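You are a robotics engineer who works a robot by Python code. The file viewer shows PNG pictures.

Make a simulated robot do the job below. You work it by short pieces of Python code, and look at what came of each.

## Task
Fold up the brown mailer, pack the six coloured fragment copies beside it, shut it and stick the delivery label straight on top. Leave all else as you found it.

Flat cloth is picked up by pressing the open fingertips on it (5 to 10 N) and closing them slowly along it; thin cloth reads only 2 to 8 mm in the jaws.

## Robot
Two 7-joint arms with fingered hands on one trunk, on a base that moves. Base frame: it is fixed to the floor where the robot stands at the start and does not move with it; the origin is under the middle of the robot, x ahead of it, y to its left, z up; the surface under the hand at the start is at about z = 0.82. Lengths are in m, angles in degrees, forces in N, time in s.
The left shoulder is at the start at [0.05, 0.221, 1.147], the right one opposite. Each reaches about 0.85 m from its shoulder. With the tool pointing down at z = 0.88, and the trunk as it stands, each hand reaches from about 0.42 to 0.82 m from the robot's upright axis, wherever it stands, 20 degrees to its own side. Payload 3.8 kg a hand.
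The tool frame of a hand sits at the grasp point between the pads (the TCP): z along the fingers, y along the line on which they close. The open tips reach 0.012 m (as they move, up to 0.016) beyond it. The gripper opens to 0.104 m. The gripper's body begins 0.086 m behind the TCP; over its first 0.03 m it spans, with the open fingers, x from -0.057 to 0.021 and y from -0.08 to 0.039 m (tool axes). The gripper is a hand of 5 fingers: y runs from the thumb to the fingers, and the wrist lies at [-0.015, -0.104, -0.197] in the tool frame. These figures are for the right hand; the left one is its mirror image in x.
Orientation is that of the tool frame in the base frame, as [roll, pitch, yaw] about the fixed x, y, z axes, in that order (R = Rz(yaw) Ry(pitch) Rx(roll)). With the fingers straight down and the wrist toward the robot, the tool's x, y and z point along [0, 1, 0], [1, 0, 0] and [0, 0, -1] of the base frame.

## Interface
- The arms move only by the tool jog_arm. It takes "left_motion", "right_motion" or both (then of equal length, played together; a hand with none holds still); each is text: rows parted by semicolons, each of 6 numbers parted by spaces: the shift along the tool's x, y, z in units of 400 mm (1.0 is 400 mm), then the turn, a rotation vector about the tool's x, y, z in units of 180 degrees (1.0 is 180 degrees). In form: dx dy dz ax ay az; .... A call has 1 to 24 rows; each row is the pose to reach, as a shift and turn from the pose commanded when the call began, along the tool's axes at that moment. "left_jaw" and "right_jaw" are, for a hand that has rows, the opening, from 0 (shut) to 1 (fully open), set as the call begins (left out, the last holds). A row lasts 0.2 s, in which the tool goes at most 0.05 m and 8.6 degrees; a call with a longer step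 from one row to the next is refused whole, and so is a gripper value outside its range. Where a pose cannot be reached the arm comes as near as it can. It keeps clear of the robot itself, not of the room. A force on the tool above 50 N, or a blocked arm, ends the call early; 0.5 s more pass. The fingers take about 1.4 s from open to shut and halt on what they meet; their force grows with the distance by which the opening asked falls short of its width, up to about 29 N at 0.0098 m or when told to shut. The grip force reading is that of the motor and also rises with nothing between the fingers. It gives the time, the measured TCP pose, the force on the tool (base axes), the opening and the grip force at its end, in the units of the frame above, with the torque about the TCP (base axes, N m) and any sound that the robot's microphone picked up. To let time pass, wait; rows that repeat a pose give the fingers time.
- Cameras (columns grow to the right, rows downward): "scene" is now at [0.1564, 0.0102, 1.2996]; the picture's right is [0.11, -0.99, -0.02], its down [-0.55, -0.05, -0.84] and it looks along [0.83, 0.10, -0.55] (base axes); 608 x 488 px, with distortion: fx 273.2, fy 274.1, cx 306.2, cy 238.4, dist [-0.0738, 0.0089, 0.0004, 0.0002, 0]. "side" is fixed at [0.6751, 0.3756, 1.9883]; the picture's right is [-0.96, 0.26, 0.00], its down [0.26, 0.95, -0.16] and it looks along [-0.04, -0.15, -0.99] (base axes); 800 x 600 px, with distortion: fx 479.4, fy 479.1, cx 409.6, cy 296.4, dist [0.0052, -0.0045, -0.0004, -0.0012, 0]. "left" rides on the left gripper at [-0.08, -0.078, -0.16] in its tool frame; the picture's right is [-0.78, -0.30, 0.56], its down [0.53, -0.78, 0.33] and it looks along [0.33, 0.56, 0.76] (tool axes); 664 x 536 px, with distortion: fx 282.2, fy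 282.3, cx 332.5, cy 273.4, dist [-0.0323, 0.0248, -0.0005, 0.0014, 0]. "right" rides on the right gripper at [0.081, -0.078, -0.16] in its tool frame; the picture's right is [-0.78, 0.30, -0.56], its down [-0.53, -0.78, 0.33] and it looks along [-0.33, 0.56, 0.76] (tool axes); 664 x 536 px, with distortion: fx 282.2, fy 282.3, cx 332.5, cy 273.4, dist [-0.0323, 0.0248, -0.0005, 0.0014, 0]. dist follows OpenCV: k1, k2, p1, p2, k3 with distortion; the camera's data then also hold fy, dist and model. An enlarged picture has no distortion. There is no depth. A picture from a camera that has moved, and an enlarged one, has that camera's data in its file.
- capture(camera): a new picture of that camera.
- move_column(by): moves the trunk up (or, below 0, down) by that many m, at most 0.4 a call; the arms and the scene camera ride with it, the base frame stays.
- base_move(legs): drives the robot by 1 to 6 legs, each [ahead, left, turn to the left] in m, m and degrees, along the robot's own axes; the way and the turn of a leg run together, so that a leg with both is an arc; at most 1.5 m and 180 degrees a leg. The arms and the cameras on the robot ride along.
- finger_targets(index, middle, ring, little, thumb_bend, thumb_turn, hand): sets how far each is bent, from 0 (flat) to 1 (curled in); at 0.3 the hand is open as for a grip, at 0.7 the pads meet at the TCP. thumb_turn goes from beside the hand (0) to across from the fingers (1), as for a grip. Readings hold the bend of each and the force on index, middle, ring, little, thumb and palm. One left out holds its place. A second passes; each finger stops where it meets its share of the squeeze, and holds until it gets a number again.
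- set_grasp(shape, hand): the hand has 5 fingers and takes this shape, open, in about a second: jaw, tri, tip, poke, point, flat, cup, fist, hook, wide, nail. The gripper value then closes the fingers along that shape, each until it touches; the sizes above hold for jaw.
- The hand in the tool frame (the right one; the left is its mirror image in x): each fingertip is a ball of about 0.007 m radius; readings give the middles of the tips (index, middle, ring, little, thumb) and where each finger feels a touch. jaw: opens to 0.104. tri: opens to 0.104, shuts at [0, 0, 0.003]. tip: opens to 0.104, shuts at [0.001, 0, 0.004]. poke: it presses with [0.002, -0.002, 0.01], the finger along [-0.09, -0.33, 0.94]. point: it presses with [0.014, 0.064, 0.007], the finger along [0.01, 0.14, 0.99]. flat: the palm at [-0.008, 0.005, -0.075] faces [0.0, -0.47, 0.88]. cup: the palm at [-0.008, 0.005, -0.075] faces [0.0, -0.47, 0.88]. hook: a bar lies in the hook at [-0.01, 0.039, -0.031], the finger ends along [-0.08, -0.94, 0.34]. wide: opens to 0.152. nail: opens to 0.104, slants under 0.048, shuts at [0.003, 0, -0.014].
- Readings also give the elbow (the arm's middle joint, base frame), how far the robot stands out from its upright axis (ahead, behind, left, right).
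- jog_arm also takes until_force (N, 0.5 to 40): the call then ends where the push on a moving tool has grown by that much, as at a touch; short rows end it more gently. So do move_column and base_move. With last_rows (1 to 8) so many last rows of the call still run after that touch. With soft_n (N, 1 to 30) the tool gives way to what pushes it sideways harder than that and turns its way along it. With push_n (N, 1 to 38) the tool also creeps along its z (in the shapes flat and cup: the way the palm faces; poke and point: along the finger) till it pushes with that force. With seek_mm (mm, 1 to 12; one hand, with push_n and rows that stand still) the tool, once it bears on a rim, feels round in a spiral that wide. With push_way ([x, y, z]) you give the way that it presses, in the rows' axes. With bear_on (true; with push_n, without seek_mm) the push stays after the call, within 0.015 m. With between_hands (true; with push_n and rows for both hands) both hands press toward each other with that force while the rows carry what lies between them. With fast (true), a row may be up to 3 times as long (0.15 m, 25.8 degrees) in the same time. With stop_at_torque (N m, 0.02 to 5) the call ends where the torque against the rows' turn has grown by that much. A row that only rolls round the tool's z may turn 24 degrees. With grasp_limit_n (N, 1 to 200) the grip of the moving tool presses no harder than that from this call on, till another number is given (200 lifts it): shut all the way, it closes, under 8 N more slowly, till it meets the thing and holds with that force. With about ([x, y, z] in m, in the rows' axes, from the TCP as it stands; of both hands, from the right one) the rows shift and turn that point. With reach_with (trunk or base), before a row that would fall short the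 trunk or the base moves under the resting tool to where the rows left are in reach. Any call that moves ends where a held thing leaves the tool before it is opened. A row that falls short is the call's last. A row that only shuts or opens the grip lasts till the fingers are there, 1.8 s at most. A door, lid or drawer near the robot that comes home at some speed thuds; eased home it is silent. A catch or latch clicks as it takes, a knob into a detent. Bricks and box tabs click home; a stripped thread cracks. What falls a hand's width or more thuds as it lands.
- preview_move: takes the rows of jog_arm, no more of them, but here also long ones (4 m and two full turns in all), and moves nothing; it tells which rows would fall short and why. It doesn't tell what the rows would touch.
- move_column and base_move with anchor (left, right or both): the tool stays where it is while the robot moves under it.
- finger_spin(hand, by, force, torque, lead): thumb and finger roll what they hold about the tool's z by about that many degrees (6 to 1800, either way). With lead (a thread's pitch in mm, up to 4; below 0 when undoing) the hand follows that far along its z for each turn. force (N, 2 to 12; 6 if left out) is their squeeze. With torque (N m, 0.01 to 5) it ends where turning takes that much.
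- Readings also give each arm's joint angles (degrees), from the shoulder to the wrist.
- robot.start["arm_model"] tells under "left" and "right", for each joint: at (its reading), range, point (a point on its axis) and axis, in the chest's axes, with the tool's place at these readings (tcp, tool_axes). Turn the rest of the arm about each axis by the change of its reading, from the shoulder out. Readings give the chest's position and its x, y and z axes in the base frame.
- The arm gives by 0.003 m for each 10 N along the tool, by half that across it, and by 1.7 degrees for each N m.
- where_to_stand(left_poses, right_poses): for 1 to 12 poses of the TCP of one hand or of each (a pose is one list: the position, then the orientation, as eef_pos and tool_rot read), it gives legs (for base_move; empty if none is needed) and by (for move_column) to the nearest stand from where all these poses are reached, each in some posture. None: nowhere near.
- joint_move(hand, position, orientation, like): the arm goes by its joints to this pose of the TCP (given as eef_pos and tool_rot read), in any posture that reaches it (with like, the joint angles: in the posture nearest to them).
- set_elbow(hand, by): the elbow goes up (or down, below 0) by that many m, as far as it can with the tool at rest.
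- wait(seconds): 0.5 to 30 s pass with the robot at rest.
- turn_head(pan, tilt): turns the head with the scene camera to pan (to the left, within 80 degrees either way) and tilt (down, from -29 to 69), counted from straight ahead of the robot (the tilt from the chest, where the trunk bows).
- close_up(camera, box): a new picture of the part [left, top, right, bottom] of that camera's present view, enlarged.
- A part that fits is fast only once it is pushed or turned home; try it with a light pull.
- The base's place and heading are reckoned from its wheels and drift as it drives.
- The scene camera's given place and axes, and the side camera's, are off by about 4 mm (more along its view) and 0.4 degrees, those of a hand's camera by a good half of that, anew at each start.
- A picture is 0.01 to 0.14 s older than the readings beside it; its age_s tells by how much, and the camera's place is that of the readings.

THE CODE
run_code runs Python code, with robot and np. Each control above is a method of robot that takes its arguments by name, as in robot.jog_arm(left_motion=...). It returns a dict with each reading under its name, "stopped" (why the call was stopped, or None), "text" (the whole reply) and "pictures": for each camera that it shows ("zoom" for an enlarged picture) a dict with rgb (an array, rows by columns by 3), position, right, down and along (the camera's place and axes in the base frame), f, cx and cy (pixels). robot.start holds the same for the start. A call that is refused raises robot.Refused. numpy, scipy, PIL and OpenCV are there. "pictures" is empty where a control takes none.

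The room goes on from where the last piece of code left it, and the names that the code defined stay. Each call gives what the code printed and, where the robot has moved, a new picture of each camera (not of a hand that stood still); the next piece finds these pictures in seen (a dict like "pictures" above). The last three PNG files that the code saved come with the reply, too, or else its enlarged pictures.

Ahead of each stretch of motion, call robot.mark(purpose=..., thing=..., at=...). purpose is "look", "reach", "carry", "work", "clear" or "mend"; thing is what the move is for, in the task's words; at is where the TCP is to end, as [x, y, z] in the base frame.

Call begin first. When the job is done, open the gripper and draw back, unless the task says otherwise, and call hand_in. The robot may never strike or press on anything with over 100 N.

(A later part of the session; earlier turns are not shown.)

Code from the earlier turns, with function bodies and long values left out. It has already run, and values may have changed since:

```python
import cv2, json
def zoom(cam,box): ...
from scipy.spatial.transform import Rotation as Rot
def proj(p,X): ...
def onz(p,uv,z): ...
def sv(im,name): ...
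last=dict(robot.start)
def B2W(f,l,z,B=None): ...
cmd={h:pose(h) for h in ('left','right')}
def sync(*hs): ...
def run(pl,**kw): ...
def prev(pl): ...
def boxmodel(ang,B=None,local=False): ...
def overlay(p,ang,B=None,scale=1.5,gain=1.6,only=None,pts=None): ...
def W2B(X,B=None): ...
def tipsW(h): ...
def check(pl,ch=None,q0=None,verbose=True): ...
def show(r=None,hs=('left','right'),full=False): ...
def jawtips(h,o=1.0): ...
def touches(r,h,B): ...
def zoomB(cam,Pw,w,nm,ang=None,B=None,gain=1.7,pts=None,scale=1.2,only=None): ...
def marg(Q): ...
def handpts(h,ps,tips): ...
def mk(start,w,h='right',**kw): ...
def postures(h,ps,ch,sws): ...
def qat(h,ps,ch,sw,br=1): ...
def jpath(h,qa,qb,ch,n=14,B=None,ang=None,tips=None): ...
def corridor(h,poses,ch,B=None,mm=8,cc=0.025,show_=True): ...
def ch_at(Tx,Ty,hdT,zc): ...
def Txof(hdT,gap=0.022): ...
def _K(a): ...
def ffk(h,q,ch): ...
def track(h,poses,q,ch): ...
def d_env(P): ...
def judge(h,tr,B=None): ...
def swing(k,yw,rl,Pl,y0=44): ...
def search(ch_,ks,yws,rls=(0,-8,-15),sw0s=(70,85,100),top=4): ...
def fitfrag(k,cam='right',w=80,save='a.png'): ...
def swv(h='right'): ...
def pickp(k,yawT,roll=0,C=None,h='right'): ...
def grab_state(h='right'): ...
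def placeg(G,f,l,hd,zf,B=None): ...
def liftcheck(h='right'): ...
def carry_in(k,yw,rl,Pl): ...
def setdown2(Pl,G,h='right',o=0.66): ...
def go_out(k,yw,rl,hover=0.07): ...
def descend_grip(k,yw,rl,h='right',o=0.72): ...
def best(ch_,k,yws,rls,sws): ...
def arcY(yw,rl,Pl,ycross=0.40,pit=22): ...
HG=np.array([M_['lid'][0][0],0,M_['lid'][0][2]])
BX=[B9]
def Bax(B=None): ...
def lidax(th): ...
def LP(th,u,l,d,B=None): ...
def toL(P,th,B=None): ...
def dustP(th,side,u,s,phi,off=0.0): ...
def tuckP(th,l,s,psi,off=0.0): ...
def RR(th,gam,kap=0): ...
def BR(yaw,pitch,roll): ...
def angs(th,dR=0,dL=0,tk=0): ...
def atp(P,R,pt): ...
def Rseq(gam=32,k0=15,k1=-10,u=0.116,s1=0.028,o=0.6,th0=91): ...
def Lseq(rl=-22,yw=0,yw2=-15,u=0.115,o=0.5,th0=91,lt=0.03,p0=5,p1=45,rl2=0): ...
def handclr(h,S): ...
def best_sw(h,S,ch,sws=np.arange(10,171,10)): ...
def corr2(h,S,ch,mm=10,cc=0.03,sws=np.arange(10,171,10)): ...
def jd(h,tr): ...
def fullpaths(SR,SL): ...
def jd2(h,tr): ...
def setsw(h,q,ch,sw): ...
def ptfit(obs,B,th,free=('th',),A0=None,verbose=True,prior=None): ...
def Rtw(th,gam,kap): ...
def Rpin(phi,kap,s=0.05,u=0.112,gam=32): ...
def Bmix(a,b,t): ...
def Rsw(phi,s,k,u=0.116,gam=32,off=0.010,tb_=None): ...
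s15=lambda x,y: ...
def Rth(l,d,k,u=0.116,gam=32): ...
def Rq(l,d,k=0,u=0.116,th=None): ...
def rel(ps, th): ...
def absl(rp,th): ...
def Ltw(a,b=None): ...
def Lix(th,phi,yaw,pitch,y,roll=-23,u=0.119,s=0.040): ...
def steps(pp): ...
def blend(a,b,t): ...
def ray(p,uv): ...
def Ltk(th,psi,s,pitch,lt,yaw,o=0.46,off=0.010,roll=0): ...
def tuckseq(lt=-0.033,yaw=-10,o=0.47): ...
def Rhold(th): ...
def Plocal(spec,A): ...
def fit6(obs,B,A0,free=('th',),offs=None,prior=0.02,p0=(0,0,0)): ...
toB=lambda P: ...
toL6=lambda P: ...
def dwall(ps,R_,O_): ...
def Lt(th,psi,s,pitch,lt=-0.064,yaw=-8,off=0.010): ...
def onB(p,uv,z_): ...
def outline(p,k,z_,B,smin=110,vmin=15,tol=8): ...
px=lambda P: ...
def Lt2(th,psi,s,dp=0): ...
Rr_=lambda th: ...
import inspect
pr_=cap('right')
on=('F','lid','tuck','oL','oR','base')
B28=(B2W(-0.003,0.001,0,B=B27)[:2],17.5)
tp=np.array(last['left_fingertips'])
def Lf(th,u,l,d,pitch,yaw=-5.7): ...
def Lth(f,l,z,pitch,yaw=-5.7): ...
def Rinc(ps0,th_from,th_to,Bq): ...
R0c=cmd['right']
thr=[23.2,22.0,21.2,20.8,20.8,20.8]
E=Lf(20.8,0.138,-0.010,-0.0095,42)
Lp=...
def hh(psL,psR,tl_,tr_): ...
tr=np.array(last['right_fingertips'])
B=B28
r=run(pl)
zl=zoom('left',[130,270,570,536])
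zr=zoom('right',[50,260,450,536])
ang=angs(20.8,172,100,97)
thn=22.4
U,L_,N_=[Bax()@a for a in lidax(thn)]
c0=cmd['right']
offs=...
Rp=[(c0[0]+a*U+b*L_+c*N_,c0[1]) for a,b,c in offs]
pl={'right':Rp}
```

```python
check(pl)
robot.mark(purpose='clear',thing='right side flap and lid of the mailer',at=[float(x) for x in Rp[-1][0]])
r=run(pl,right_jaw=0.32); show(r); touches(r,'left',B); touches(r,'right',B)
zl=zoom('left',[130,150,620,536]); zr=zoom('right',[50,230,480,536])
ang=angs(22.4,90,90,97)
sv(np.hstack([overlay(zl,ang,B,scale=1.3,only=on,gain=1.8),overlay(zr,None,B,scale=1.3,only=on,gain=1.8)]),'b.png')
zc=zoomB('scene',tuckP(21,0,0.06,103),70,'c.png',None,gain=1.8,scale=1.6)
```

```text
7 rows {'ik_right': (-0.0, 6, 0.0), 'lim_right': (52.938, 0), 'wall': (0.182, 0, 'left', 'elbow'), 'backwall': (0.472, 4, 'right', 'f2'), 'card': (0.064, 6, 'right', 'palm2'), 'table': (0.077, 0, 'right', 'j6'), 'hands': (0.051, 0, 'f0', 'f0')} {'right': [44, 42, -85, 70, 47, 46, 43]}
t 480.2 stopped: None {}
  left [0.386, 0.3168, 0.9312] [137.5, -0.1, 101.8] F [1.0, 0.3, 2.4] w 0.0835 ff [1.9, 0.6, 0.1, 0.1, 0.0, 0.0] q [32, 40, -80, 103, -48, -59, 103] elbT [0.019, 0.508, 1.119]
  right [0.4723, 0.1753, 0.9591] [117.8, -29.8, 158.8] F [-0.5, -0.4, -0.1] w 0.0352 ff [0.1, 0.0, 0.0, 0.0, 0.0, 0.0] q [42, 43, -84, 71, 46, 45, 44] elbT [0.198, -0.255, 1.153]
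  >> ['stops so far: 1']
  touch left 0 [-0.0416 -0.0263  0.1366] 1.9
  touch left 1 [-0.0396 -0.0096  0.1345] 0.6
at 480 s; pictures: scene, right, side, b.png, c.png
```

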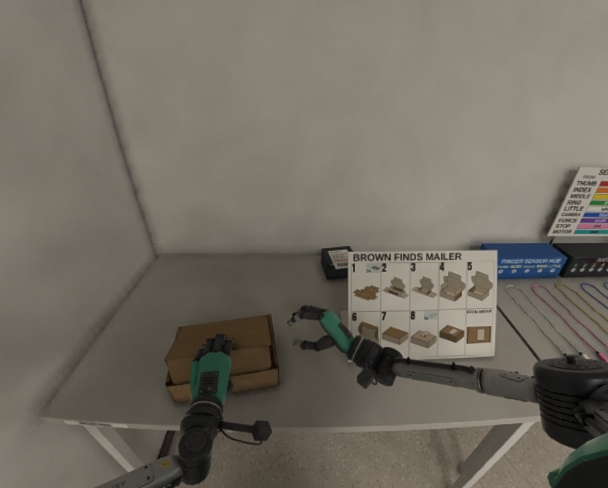

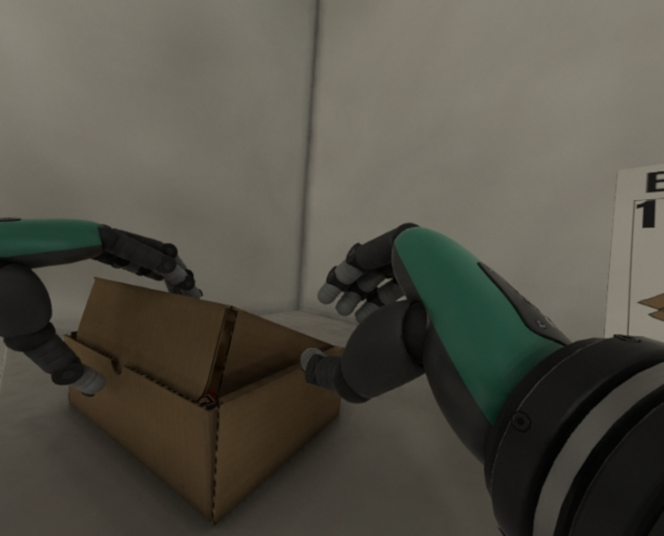

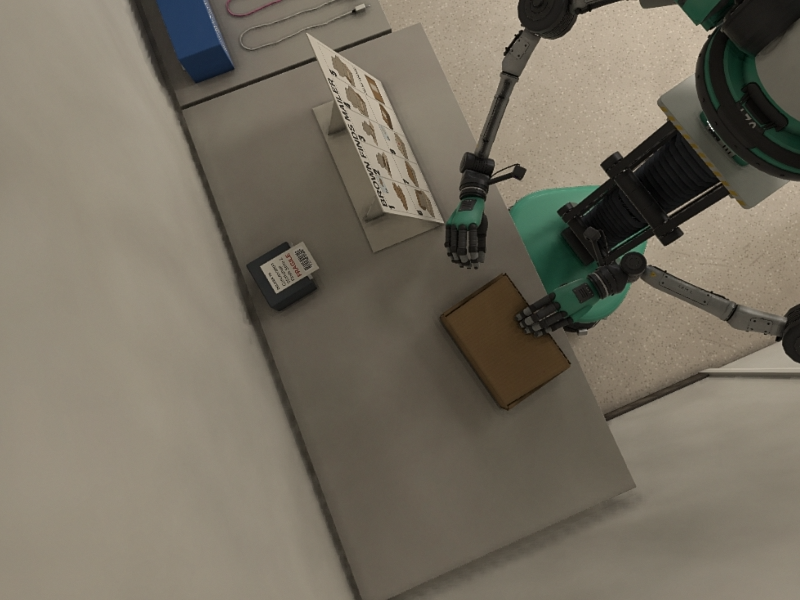

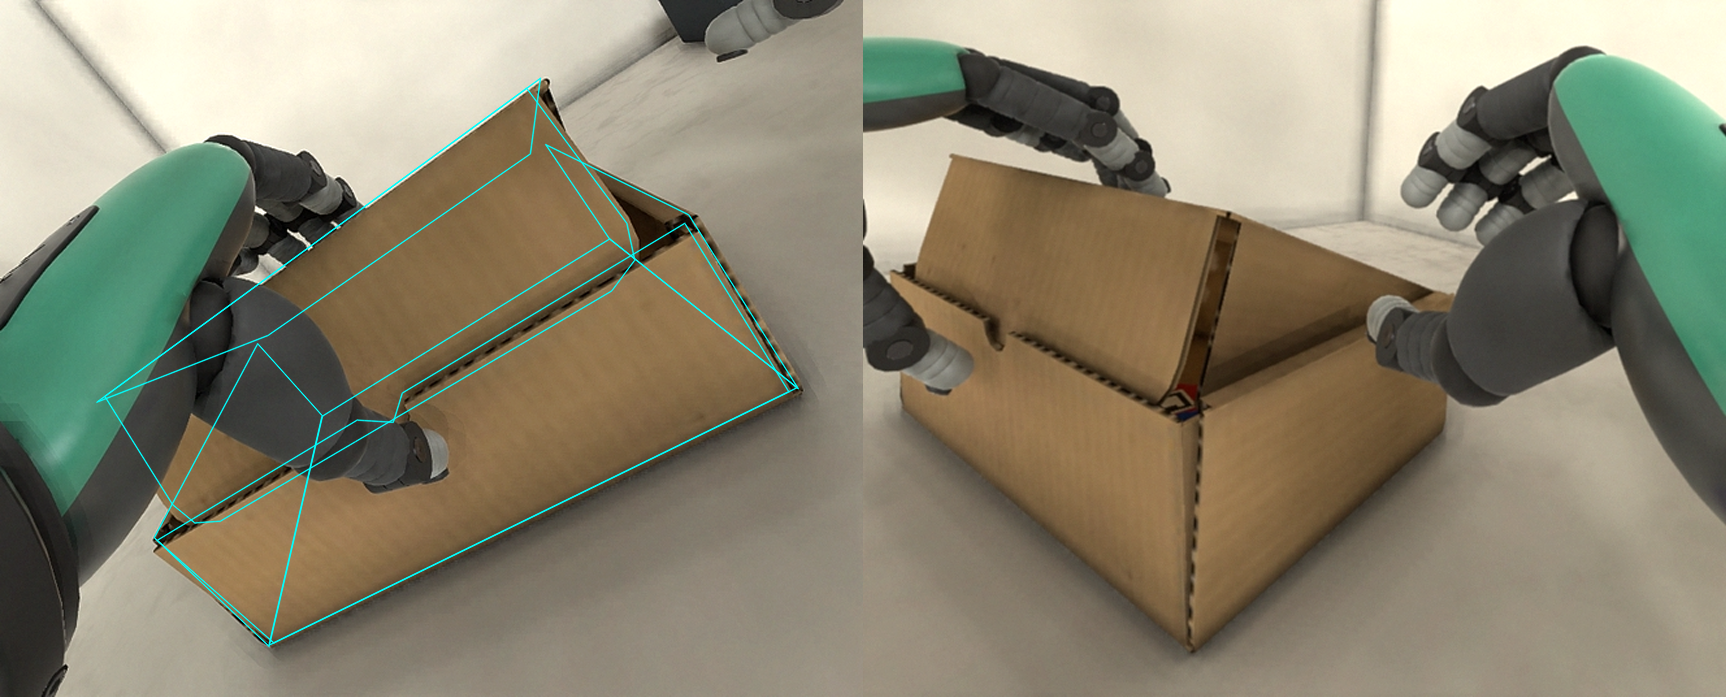

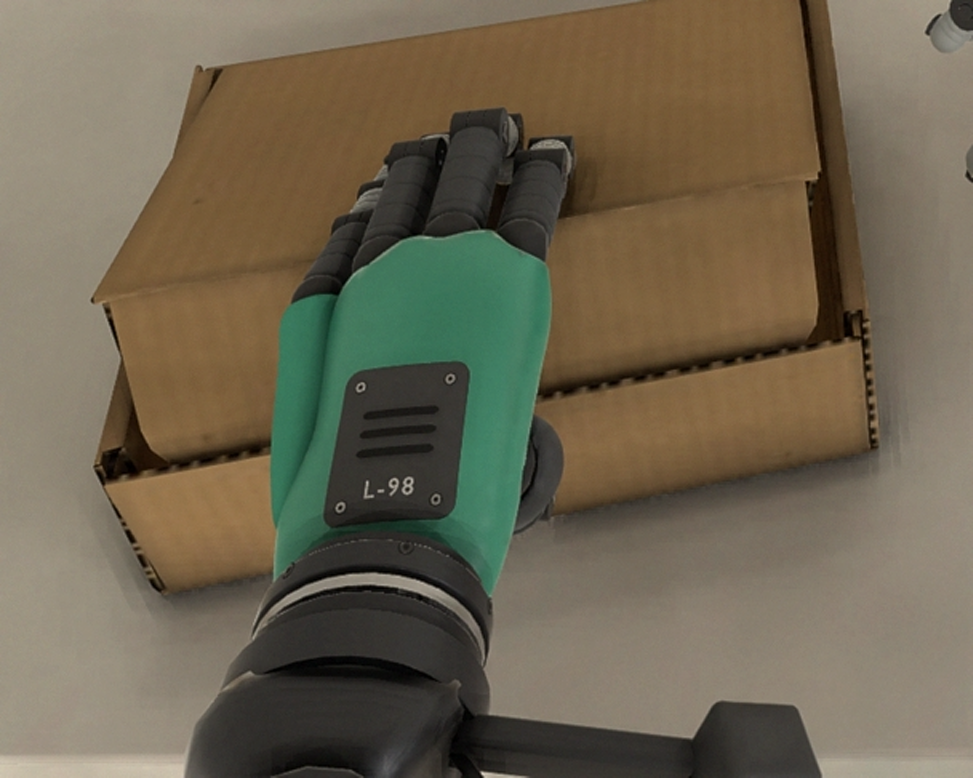

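```python
zr2=zoom('right',[160,290,290,420]); zl2=zoom('left',[410,180,560,310])
ims=[]
for z in (zr2,zl2):
    im=overlay(z,None,B,scale=1.3,gain=2.2)
    for dR,c in ((90,(0,255,255)),(100,(255,255,0)),(110,(255,0,0))):
        P=np.array([dustP(22.0,-1,u,s,dR) for u,s in ((0.158,0),(0.132,0.0725),(0.072,0.0725))])
        uv=(proj(z,P)+0.5)*1.3-0.5; cv2.polylines(im,[np.round(uv).astype('int32')],False,c,1,cv2.LINE_AA)
    for k in ('F','oR','tuck'):
        v=boxmodel(angs(22.0,90,90,97),B)[k]; uv=(proj(z,v)+0.5)*1.3-0.5
        if np.abs(uv).max()<20000: cv2.polylines(im,[np.round(uv).astype('int32')],True,(0,255,0),1,cv2.LINE_AA)
    ims.append(im)
sv(np.hstack(ims),'a.png')
```

```text
at 480 s; pictures: a.png
```

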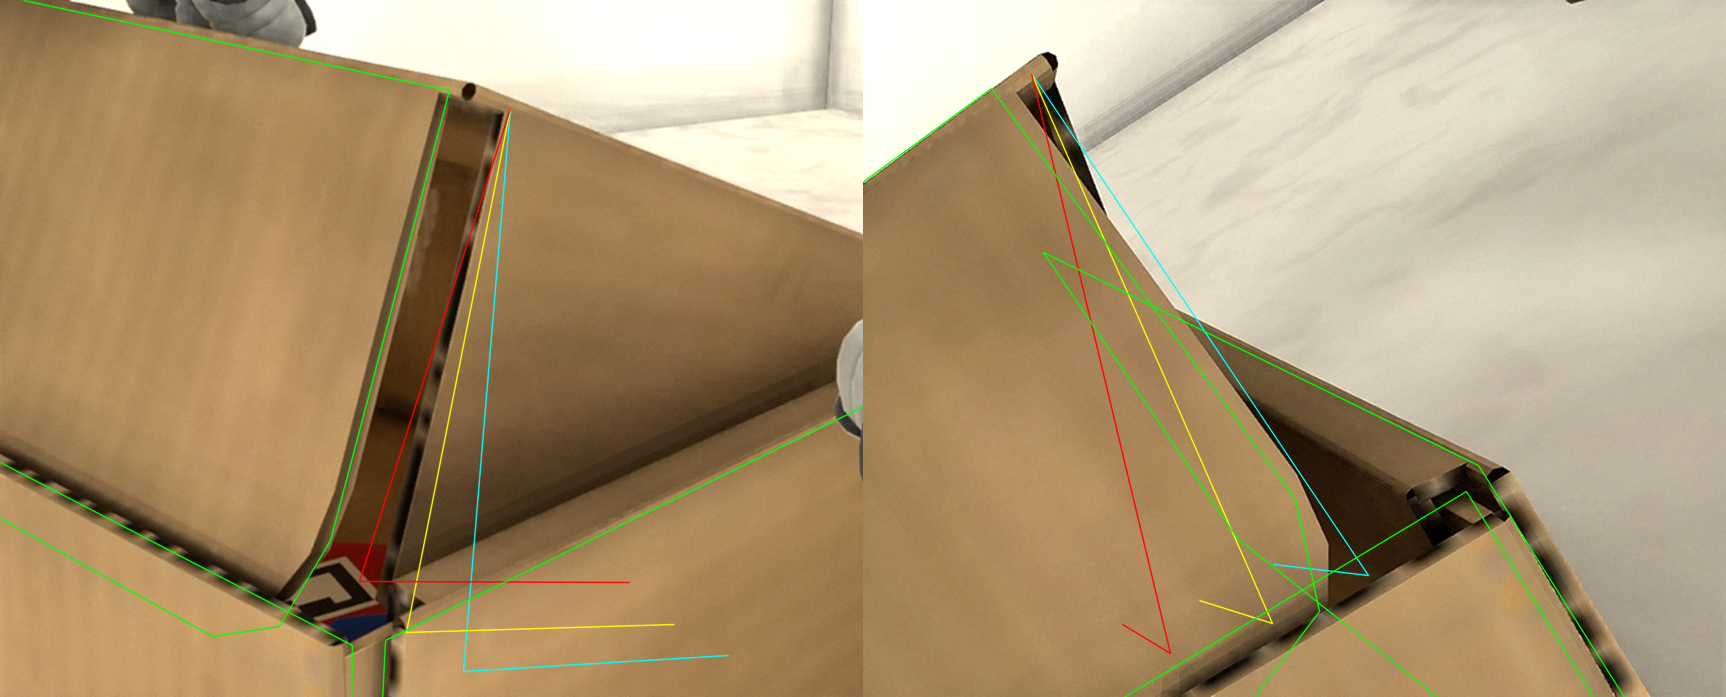

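```python
pics={k:v for k,v in globals().items() if isinstance(v,dict) and 'rgb' in v and 'position' in v}
print(len(pics)); print({k:np.round(v['position'],2).tolist() for k,v in list(pics.items())[-40:]})
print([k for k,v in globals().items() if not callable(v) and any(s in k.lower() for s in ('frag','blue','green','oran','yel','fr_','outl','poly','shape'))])
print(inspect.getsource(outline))
im=overlay(pr_,None,B,scale=5,gain=2.4)[int(400*5):,int(100*5):int(380*5)]
sv(im,'a.png')
```

```text
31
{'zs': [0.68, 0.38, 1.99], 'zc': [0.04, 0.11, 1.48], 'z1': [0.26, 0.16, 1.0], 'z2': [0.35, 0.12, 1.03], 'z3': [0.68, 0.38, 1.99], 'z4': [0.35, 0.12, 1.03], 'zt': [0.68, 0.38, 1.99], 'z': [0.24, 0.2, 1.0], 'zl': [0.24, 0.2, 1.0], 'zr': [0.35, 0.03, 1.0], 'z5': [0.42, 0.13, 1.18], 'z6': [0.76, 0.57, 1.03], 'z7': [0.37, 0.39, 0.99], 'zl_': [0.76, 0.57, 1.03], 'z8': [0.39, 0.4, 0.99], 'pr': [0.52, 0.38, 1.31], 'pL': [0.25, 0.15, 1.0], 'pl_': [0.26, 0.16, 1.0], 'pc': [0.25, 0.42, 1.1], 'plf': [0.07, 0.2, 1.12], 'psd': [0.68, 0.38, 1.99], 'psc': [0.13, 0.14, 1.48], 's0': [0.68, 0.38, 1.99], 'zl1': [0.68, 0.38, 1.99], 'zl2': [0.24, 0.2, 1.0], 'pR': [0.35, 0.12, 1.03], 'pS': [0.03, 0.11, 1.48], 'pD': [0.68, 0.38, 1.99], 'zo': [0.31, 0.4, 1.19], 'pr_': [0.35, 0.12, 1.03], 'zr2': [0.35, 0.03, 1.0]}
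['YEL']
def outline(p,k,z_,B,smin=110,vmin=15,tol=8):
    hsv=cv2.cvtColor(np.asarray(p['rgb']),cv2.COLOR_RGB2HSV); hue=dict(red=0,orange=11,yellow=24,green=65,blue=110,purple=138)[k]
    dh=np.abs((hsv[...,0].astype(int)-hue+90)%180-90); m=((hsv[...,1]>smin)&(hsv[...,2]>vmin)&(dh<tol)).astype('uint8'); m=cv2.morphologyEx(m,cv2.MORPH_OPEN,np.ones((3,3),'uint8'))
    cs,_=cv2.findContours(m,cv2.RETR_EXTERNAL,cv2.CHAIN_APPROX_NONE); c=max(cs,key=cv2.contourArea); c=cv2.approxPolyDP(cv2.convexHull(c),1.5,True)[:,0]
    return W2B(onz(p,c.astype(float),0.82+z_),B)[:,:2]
at 480 s; pictures: a.png
```

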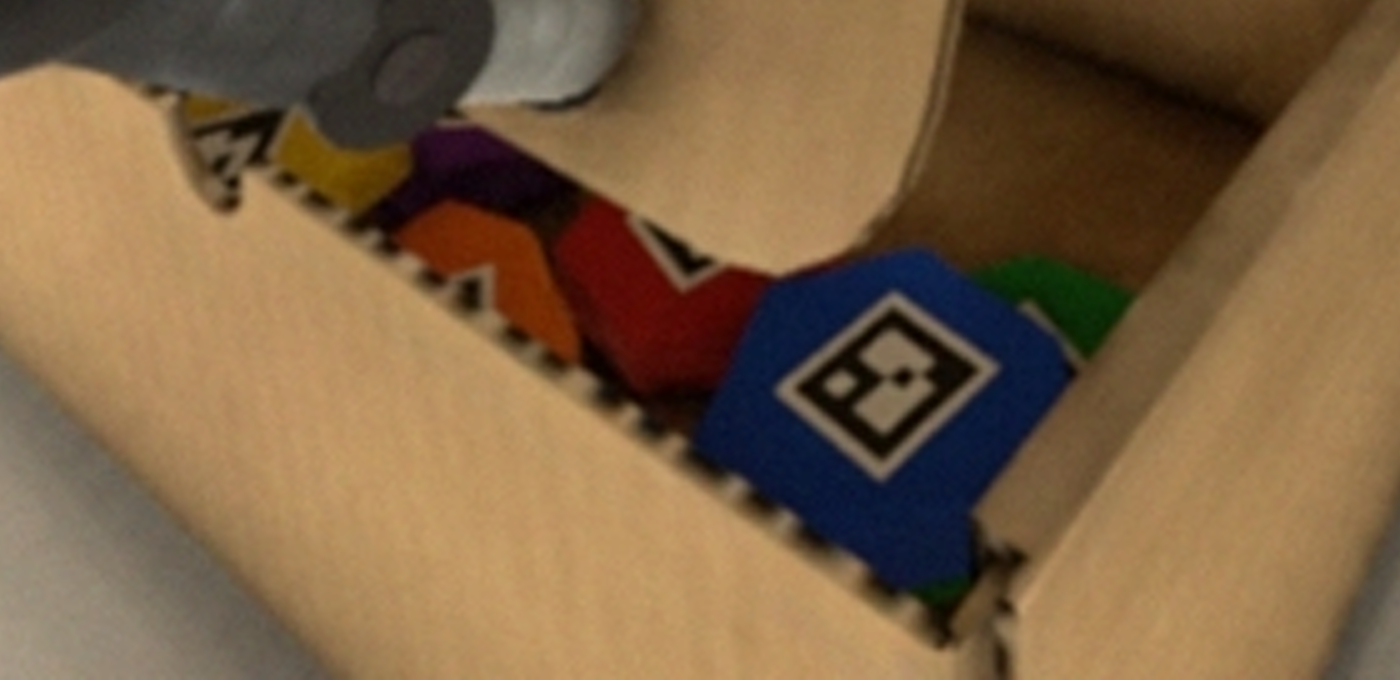

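```python
def uvc(x,y): return [(x+0.5)/5-0.5+100,(y+0.5)/5-0.5+400]
blue=np.array([uvc(*p) for p in [(695,440),(768,282),(912,248),(1072,372),(975,570),(900,590)]])
mk_=np.array([uvc(*p) for p in [(775,390),(895,292),(1000,368),(882,480)]])
green=np.array([uvc(*p) for p in [(975,275),(1030,255),(1135,295),(930,605),(965,590)]])
for z_ in (0.027,0.032): print(z_,'blue',np.round(W2B(onz(pr_,blue,0.82+z_),B)[:,:2]*1000).tolist(),'mk',np.round(W2B(onz(pr_,mk_,0.82+z_),B)[:,:2]*1000).tolist())
print('green',np.round(W2B(onz(pr_,green,0.82+0.016),B)[:,:2]*1000).tolist())
ims=[cv2.resize(overlay(pics[k],None,B,scale=1,gain=2.0),(500,404)) for k in ('zo','z5','pr','z2','z4','pR')]
sv(np.vstack([np.hstack(ims[:3]),np.hstack(ims[3:])]),'a.png')
```

```text
0.027 blue [[-48.0, -45.0], [-22.0, -32.0], [-4.0, -48.0], [-10.0, -85.0], [-42.0, -92.0], [-49.0, -85.0]] mk [[-36.0, -49.0], [-13.0, -52.0], [-16.0, -75.0], [-39.0, -72.0]]
0.032 blue [[-52.0, -49.0], [-26.0, -37.0], [-8.0, -52.0], [-15.0, -88.0], [-46.0, -94.0], [-53.0, -88.0]] mk [[-40.0, -53.0], [-17.0, -55.0], [-20.0, -78.0], [-43.0, -76.0]]
green [[7.0, -52.0], [16.0, -58.0], [18.0, -79.0], [-42.0, -83.0], [-38.0, -86.0]]
at 480 s; pictures: a.png
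```

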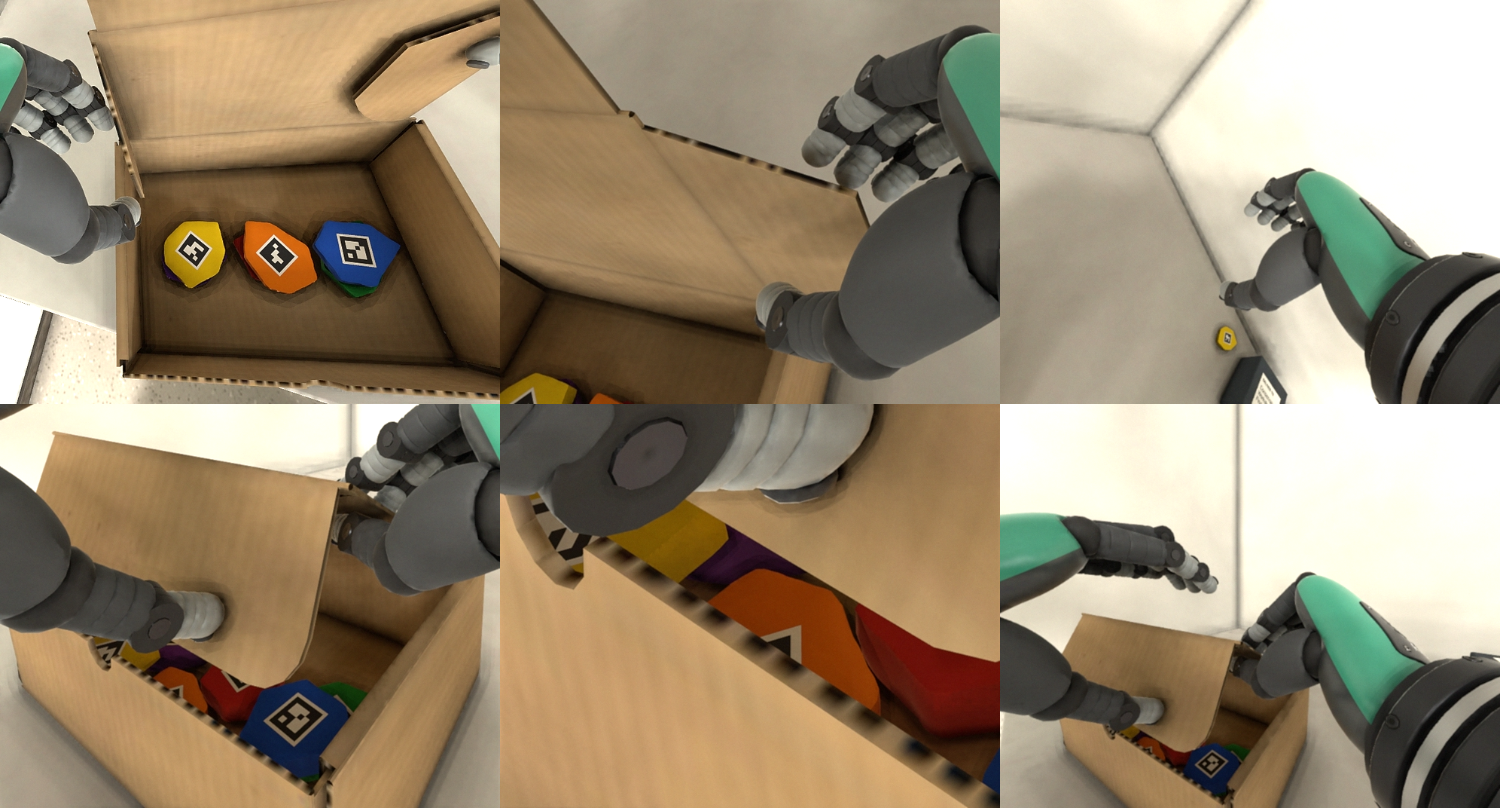

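```python
sync('left'); c0=cmd['left']; tp=np.array(last['left_fingertips']); fm=tp[1]
P0=c0[0]+c0[1]@fm; X0=toL(P0,22.0,B); print(X0)
def Lpress(th,pitch): return atp(LP(th,*X0,B=B),Rot.from_rotvec(-np.radians(pitch-42.5)*Bax()[:,1]).as_matrix()@c0[1],fm)
ths=[20,17,14,11,8,5.5,3.5,2,0.8,-0.3]
Lp=[Lpress(t,42.5-6*(22-t)/22) for t in ths]
pl={'left':Lp}; print(steps([c0]+Lp))
handclr('left',[dict(ps=a,A=angs(t,103,90,90),o=0.8) for a,t in list(zip(Lp,ths))[::3]])
check(pl); t=prev(pl); print(t[:60])
if t.startswith('every row'):
    robot.mark(purpose='work',thing='lid of the mailer (press shut)',at=[float(x) for x in Lp[-1][0]])
    r=run(pl,until_force=7); show(r); touches(r,'left',B)
    print(np.round(W2B(tipsW('left'),B)*1000,1))
    zr=zoom('right',[40,280,400,536]); zl=zoom('left',[130,200,620,536])
    sv(np.hstack([overlay(zl,None,B,scale=1.3,gain=1.8),overlay(zr,None,B,scale=1.3,gain=1.8)]),'b.png')
```

```text
[ 0.13712456 -0.01009123 -0.00706585]
[(0.005, 0.5), (0.007, 0.8), (0.007, 0.8), (0.007, 0.8), (0.007, 0.8), (0.006, 0.7), (0.004, 0.5), (0.003, 0.4), (0.003, 0.3), (0.002, 0.3)]
   [0.42  0.266 0.927] wr [0.21 0.26 1.  ] {'lid': (-1, 'f0'), 'tuck': (11, 'f0'), 'F': (19, 'thumb')}
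   [0.413 0.264 0.908] wr [0.21 0.26 0.99] {'lid': (-1, 'f1'), 'tuck': (16, 'f0'), 'F': (29, 'thumb')}
   [0.408 0.263 0.892] wr [0.21 0.26 0.99] {'lid': (-1, 'f1'), 'tuck': (17, 'f0'), 'F': (31, 'f0'), 'tab': (32, 'thumb')}
   [0.407 0.263 0.884] wr [0.21 0.26 0.98] {'lid': (-1, 'f1'), 'tuck': (18, 'f0'), 'tab': (25, 'thumb'), 'F': (26, 'f0')}
10 rows {'ik_left': (-0.0, 9, 0.0), 'lim_left': (41.179, 0), 'wall': (0.182, 0, 'left', 'elbow'), 'backwall': (0.465, 0, 'right', 'f3'), 'card': (0.063, 0, 'right', 'palm2'), 'table': (0.07, 9, 'left', 'thenar'), 'hands': (0.129, 0, 'f0', 'f0')} {'left': [31, 38, -81, 99, -45, -57, 103]}
every row is in reach
left fingertips at the last pose, as n
t 483.1 stopped: None {}
  left [0.3716, 0.3109, 0.8882] [143.0, 0.7, 102.0] F [-1.6, 0.7, 8.4] w 0.0854 ff [4.0, 3.2, 0.0, 0.0, 0.0, 0.0] q [30, 38, -80, 99, -45, -57, 103] elbT [0.018, 0.496, 1.112]
  right [0.4714, 0.1749, 0.9569] [117.7, -29.8, 159.3] F [0.3, -0.9, -0.1] w 0.0352 ff [0.0, 0.1, 0.1, 0.0, 0.1, 0.1] q [43, 43, -84, 70, 46, 45, 44] elbT [0.196, -0.252, 1.153]
  >> ['stops so far: 1']
  touch left 0 [-0.0507 -0.0285  0.0905] 4.0
  touch left 1 [-0.0484 -0.0106  0.0902] 3.2
[[ -52.1  -27.5   94.8]
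 [ -49.6  -11.    95.4]
 [ -50.8    5.3   96.4]
 [ -58.3   21.7  109.6]
 [-132.2  -14.5   35.4]]
at 483 s; pictures: scene, left, side, b.png
```

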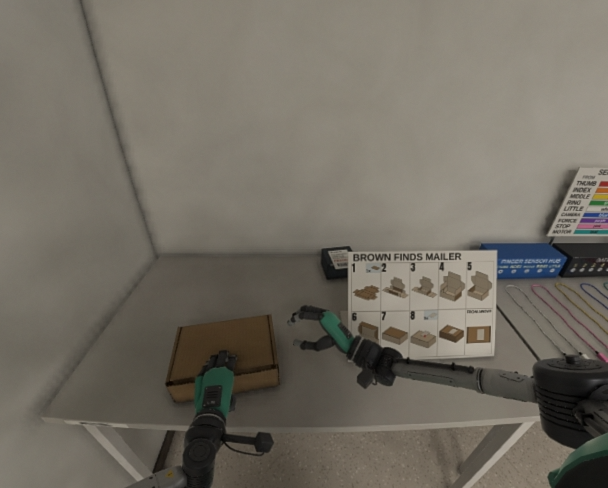

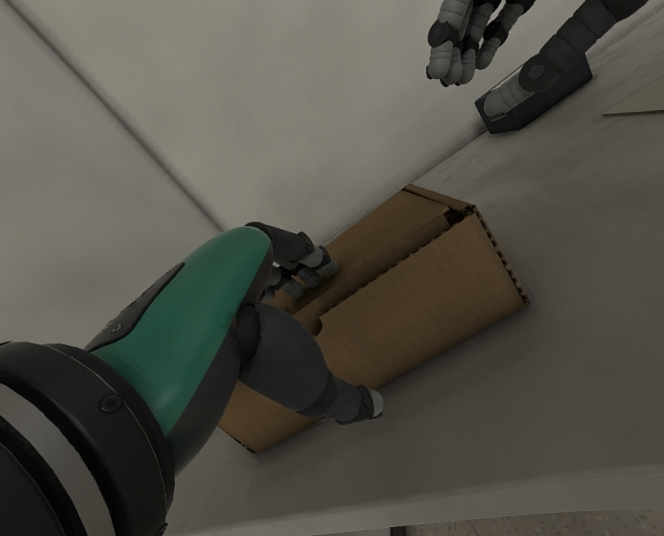

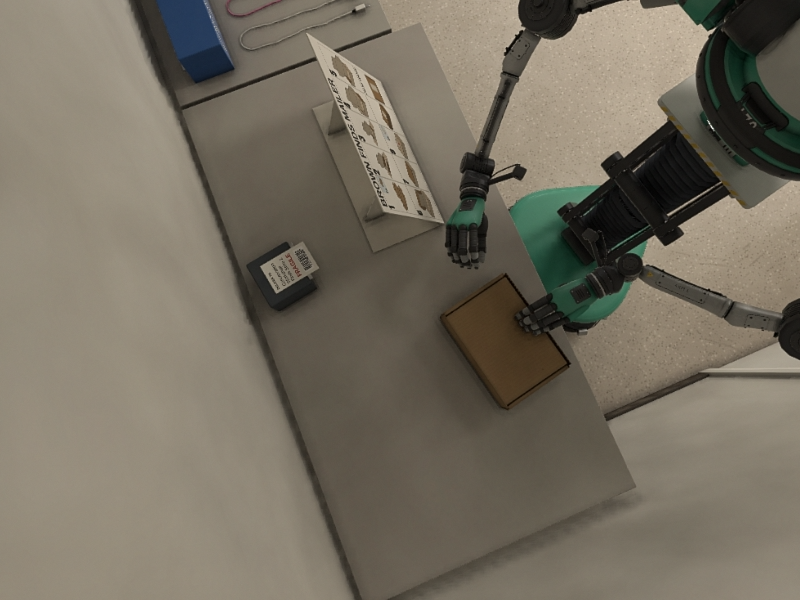

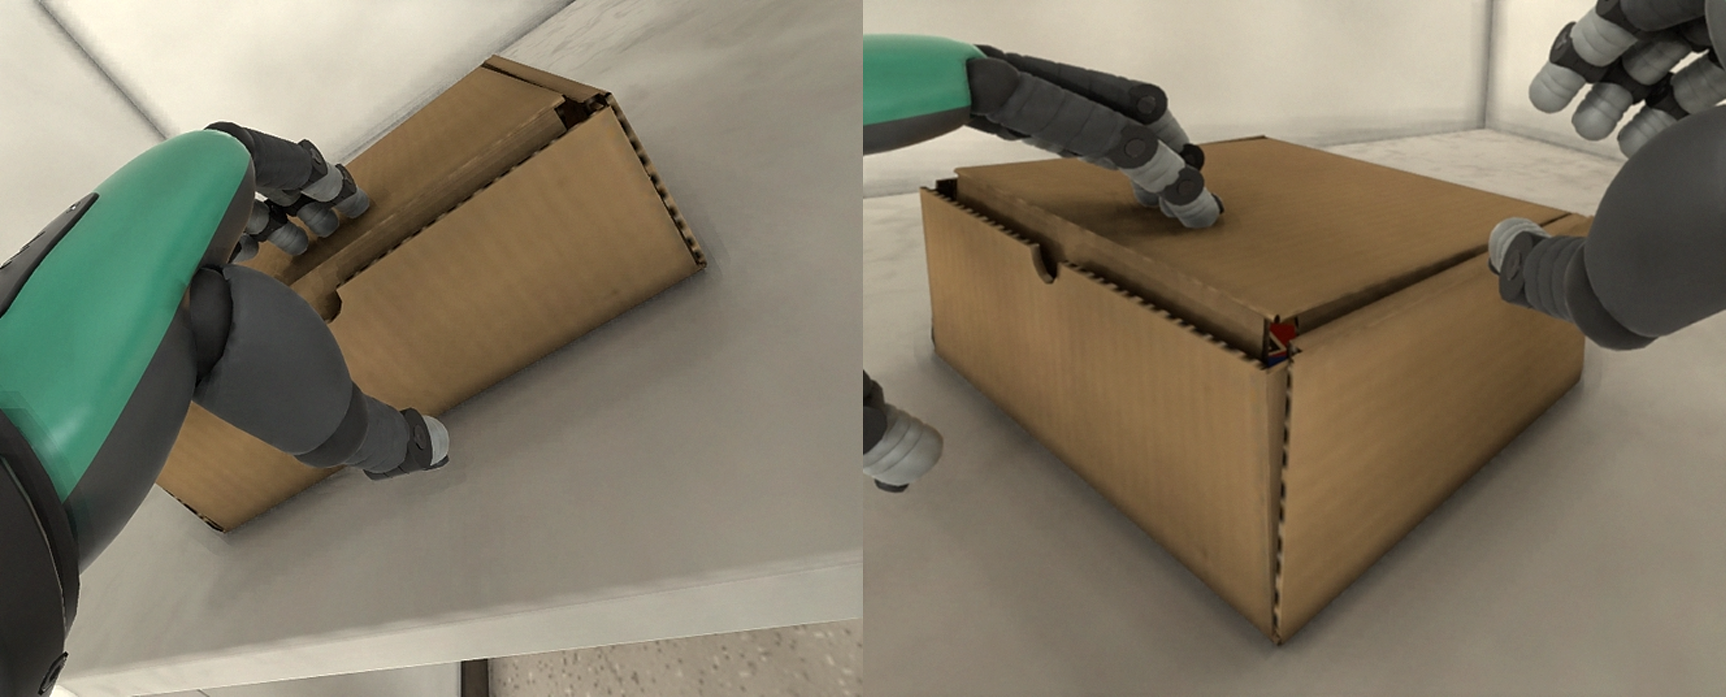

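```python
zr2=zoom('right',[170,355,290,455]); zl2=zoom('left',[400,175,520,275])
ims=[]
for z in (zr2,zl2):
    im=overlay(z,angs(2.4,103,90,88),B,scale=1.3,gain=2.2,only=('F','oR','lid'))
    ims.append(im)
sv(np.hstack(ims),'a.png')
zs=zoomB('side',B2W(0,0,0.083,B=B),80,'b.png',None,gain=1.8,scale=1.4)
zc=zoomB('scene',B2W(-0.03,0,0.083,B=B),70,'c.png',None,gain=1.8,scale=1.6)
```

```text
at 483 s; pictures: a.png, b.png, c.png
```

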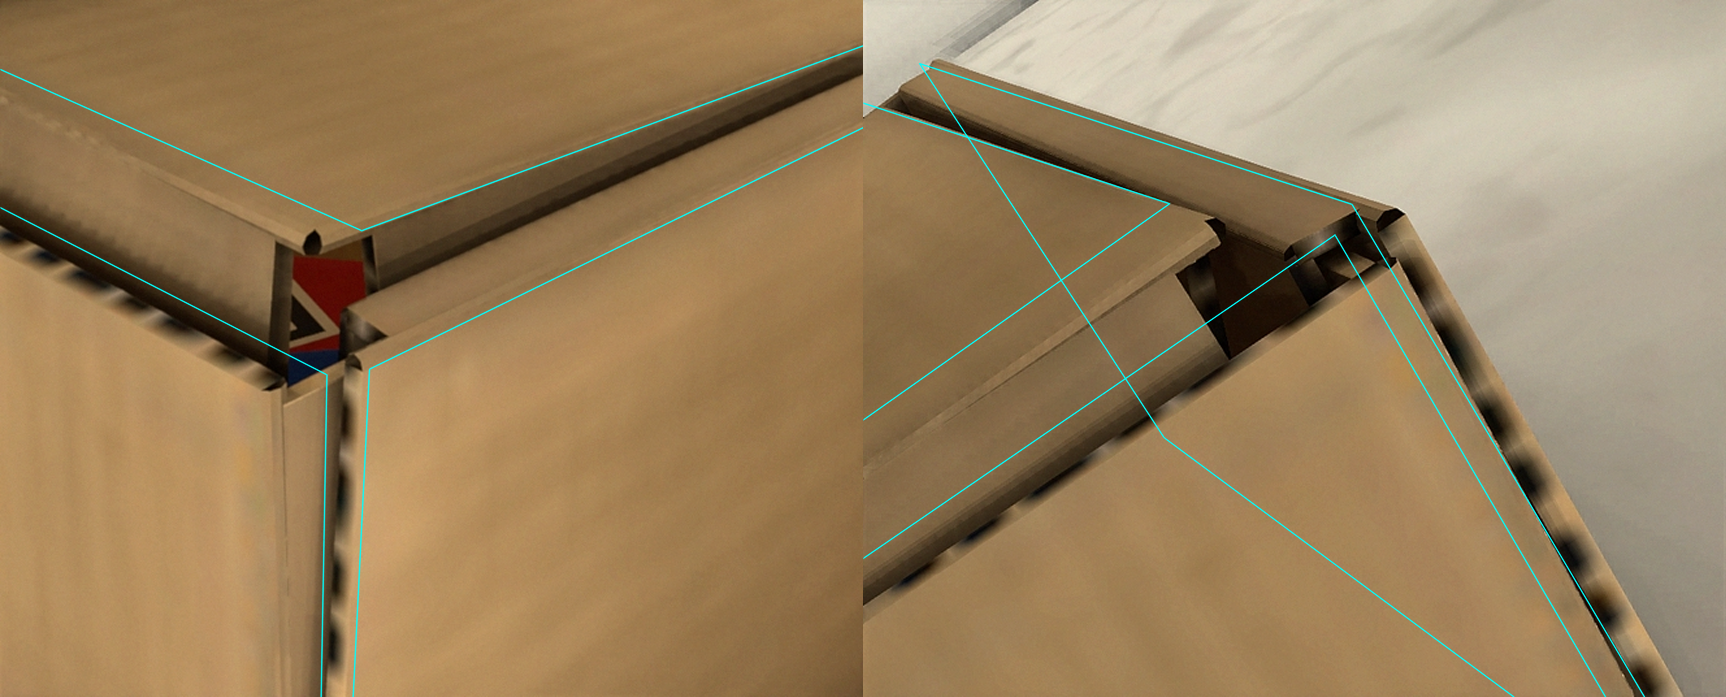

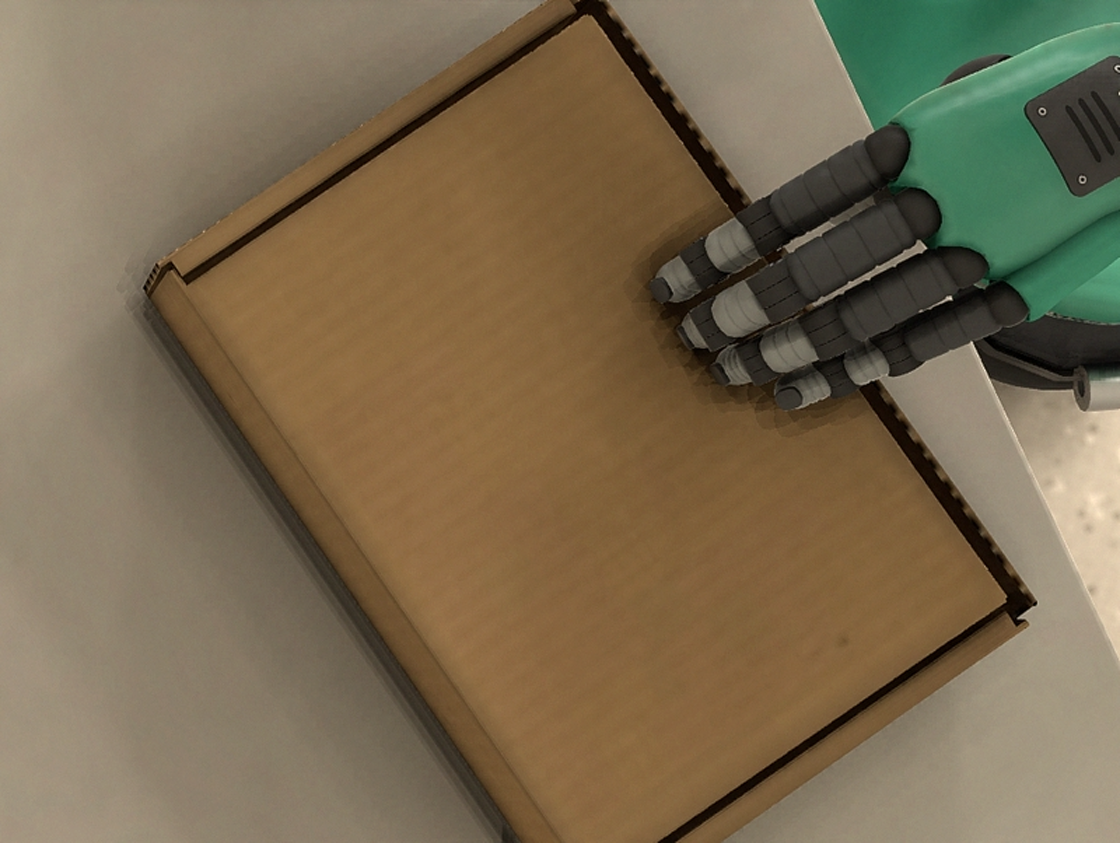

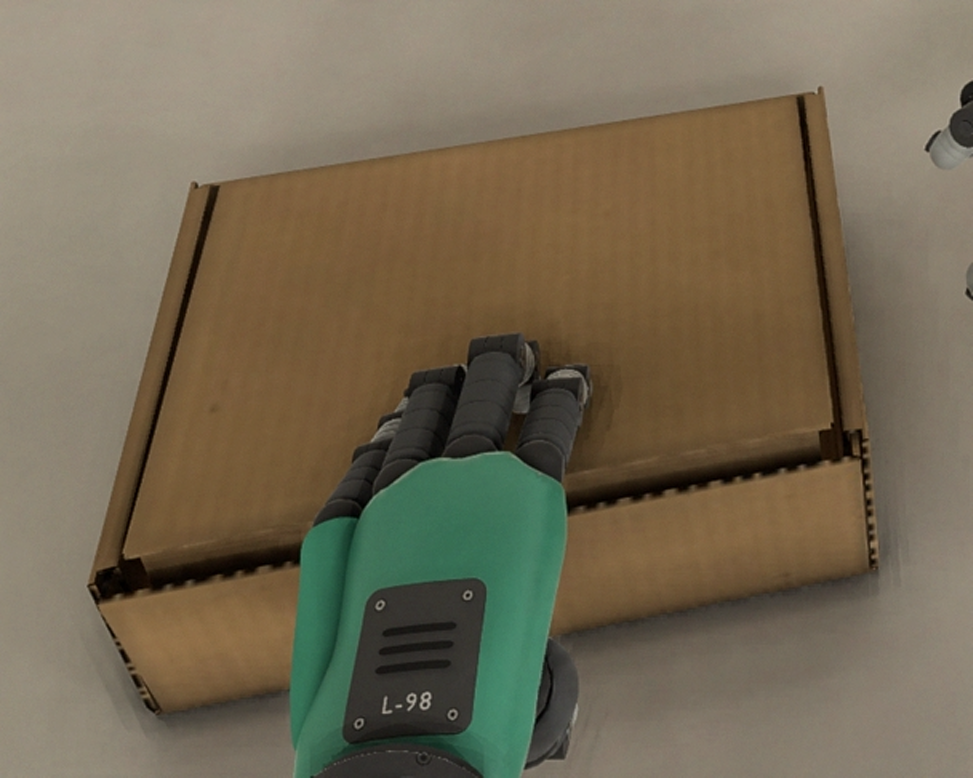

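```python
c0=cmd['left']
Lp=[(c0[0]-np.array([0,0,d]),c0[1]) for d in (0.002,0.004,0.006,0.008)]
robot.mark(purpose='work',thing='lid of the mailer (press home)',at=[float(x) for x in Lp[-1][0]])
r=run({'left':Lp},until_force=8); show(r); touches(r,'left',B)
print(np.round(W2B(tipsW('left'),B)*1000,1))
zr3=zoom('right',[170,355,290,455]); zl3=zoom('left',[400,175,520,275])
sv(np.hstack([overlay(z,angs(2.4,103,90,88),B,scale=1.3,gain=2.2,only=('F','oR','lid')) for z in (zr3,zl3)]),'a.png')
```

```text
t 484.6 stopped: stopped in row 4 (left hand): the force on the tool changed by as much as was asked; the commanded pose now lies on the row's line, as far along as the tool got {}
  left [0.3713, 0.3116, 0.8893] [141.9, 0.5, 102.2] F [1.0, 1.1, 5.8] w 0.0845 ff [3.9, 2.8, 0.0, 0.0, 0.1, 0.0] q [29, 38, -79, 99, -47, -57, 104] elbT [0.015, 0.496, 1.107]
  right [0.4717, 0.1749, 0.9569] [117.7, -29.8, 159.3] F [0.7, -0.2, -0.1] w 0.0352 ff [0.1, 0.0, 0.0, 0.0, 0.0, 0.0] q [43, 43, -84, 70, 46, 45, 44] elbT [0.196, -0.252, 1.153]
  >> ['stops so far: 1', "stopped in row 4 (left hand): the force on the tool changed by as much as was asked; the commanded pose now lies on the row's line, as far along as the tool got"]
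  touch left 0 [-0.0546 -0.0268  0.0889] 3.9
  touch left 1 [-0.0514 -0.0096  0.089 ] 2.8
[[ -53.8  -26.4   94. ]
 [ -52.7  -10.5   94.8]
 [ -51.5    6.2   98.4]
 [ -59.3   22.5  111.4]
 [-131.6  -13.9   35.7]]
at 485 s; pictures: scene, side, a.png
```

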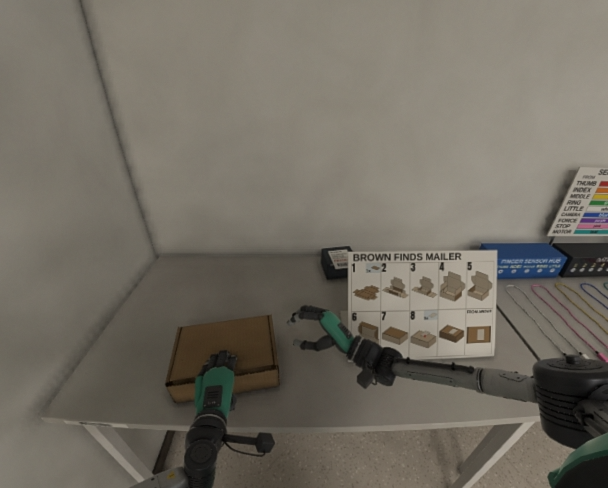

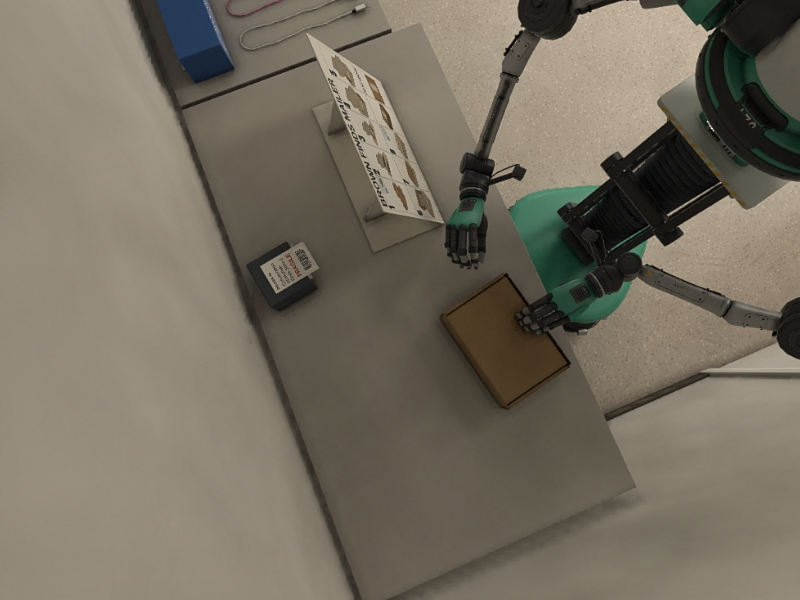

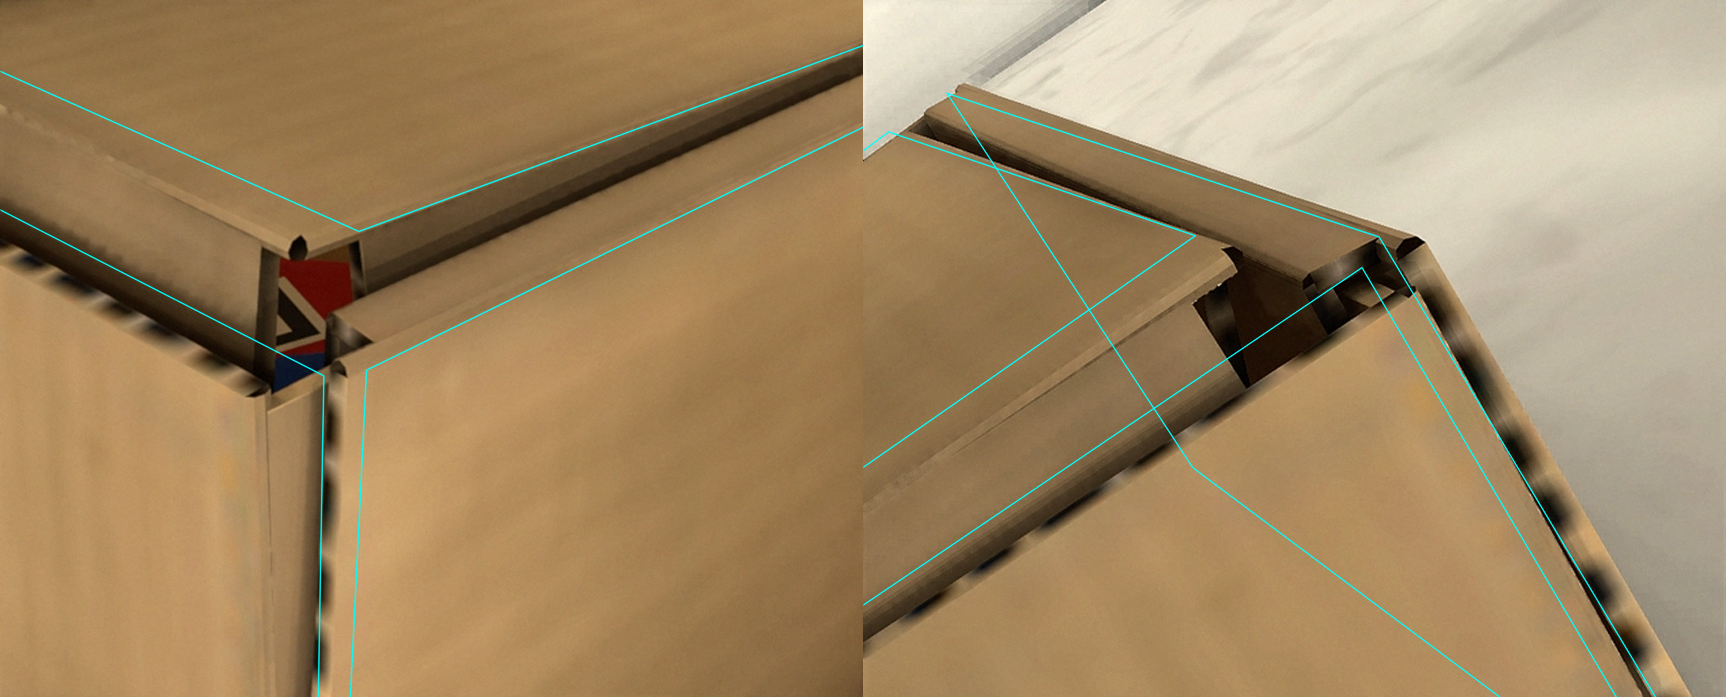

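```python
pR=zoom('right',[40,280,400,536]); pL=zoom('left',[130,150,620,536])
sv(np.hstack([overlay(pL,angs(2.5,103,90,88),B,scale=1.3,gain=1.8,only=on),overlay(pR,angs(2.5,103,90,88),B,scale=1.3,gain=1.8,only=on)]),'a.png')
zcard=zoom('scene',[380,308,496,362]); sv(overlay(zcard,None,scale=2.4,gain=1.6),'b.png')
zcard2=zoom('scene',[378,312,438,358]); sv(overlay(zcard2,None,scale=1.8,gain=1.6),'c.png')
```

```text
at 485 s; pictures: a.png, b.png, c.png
```

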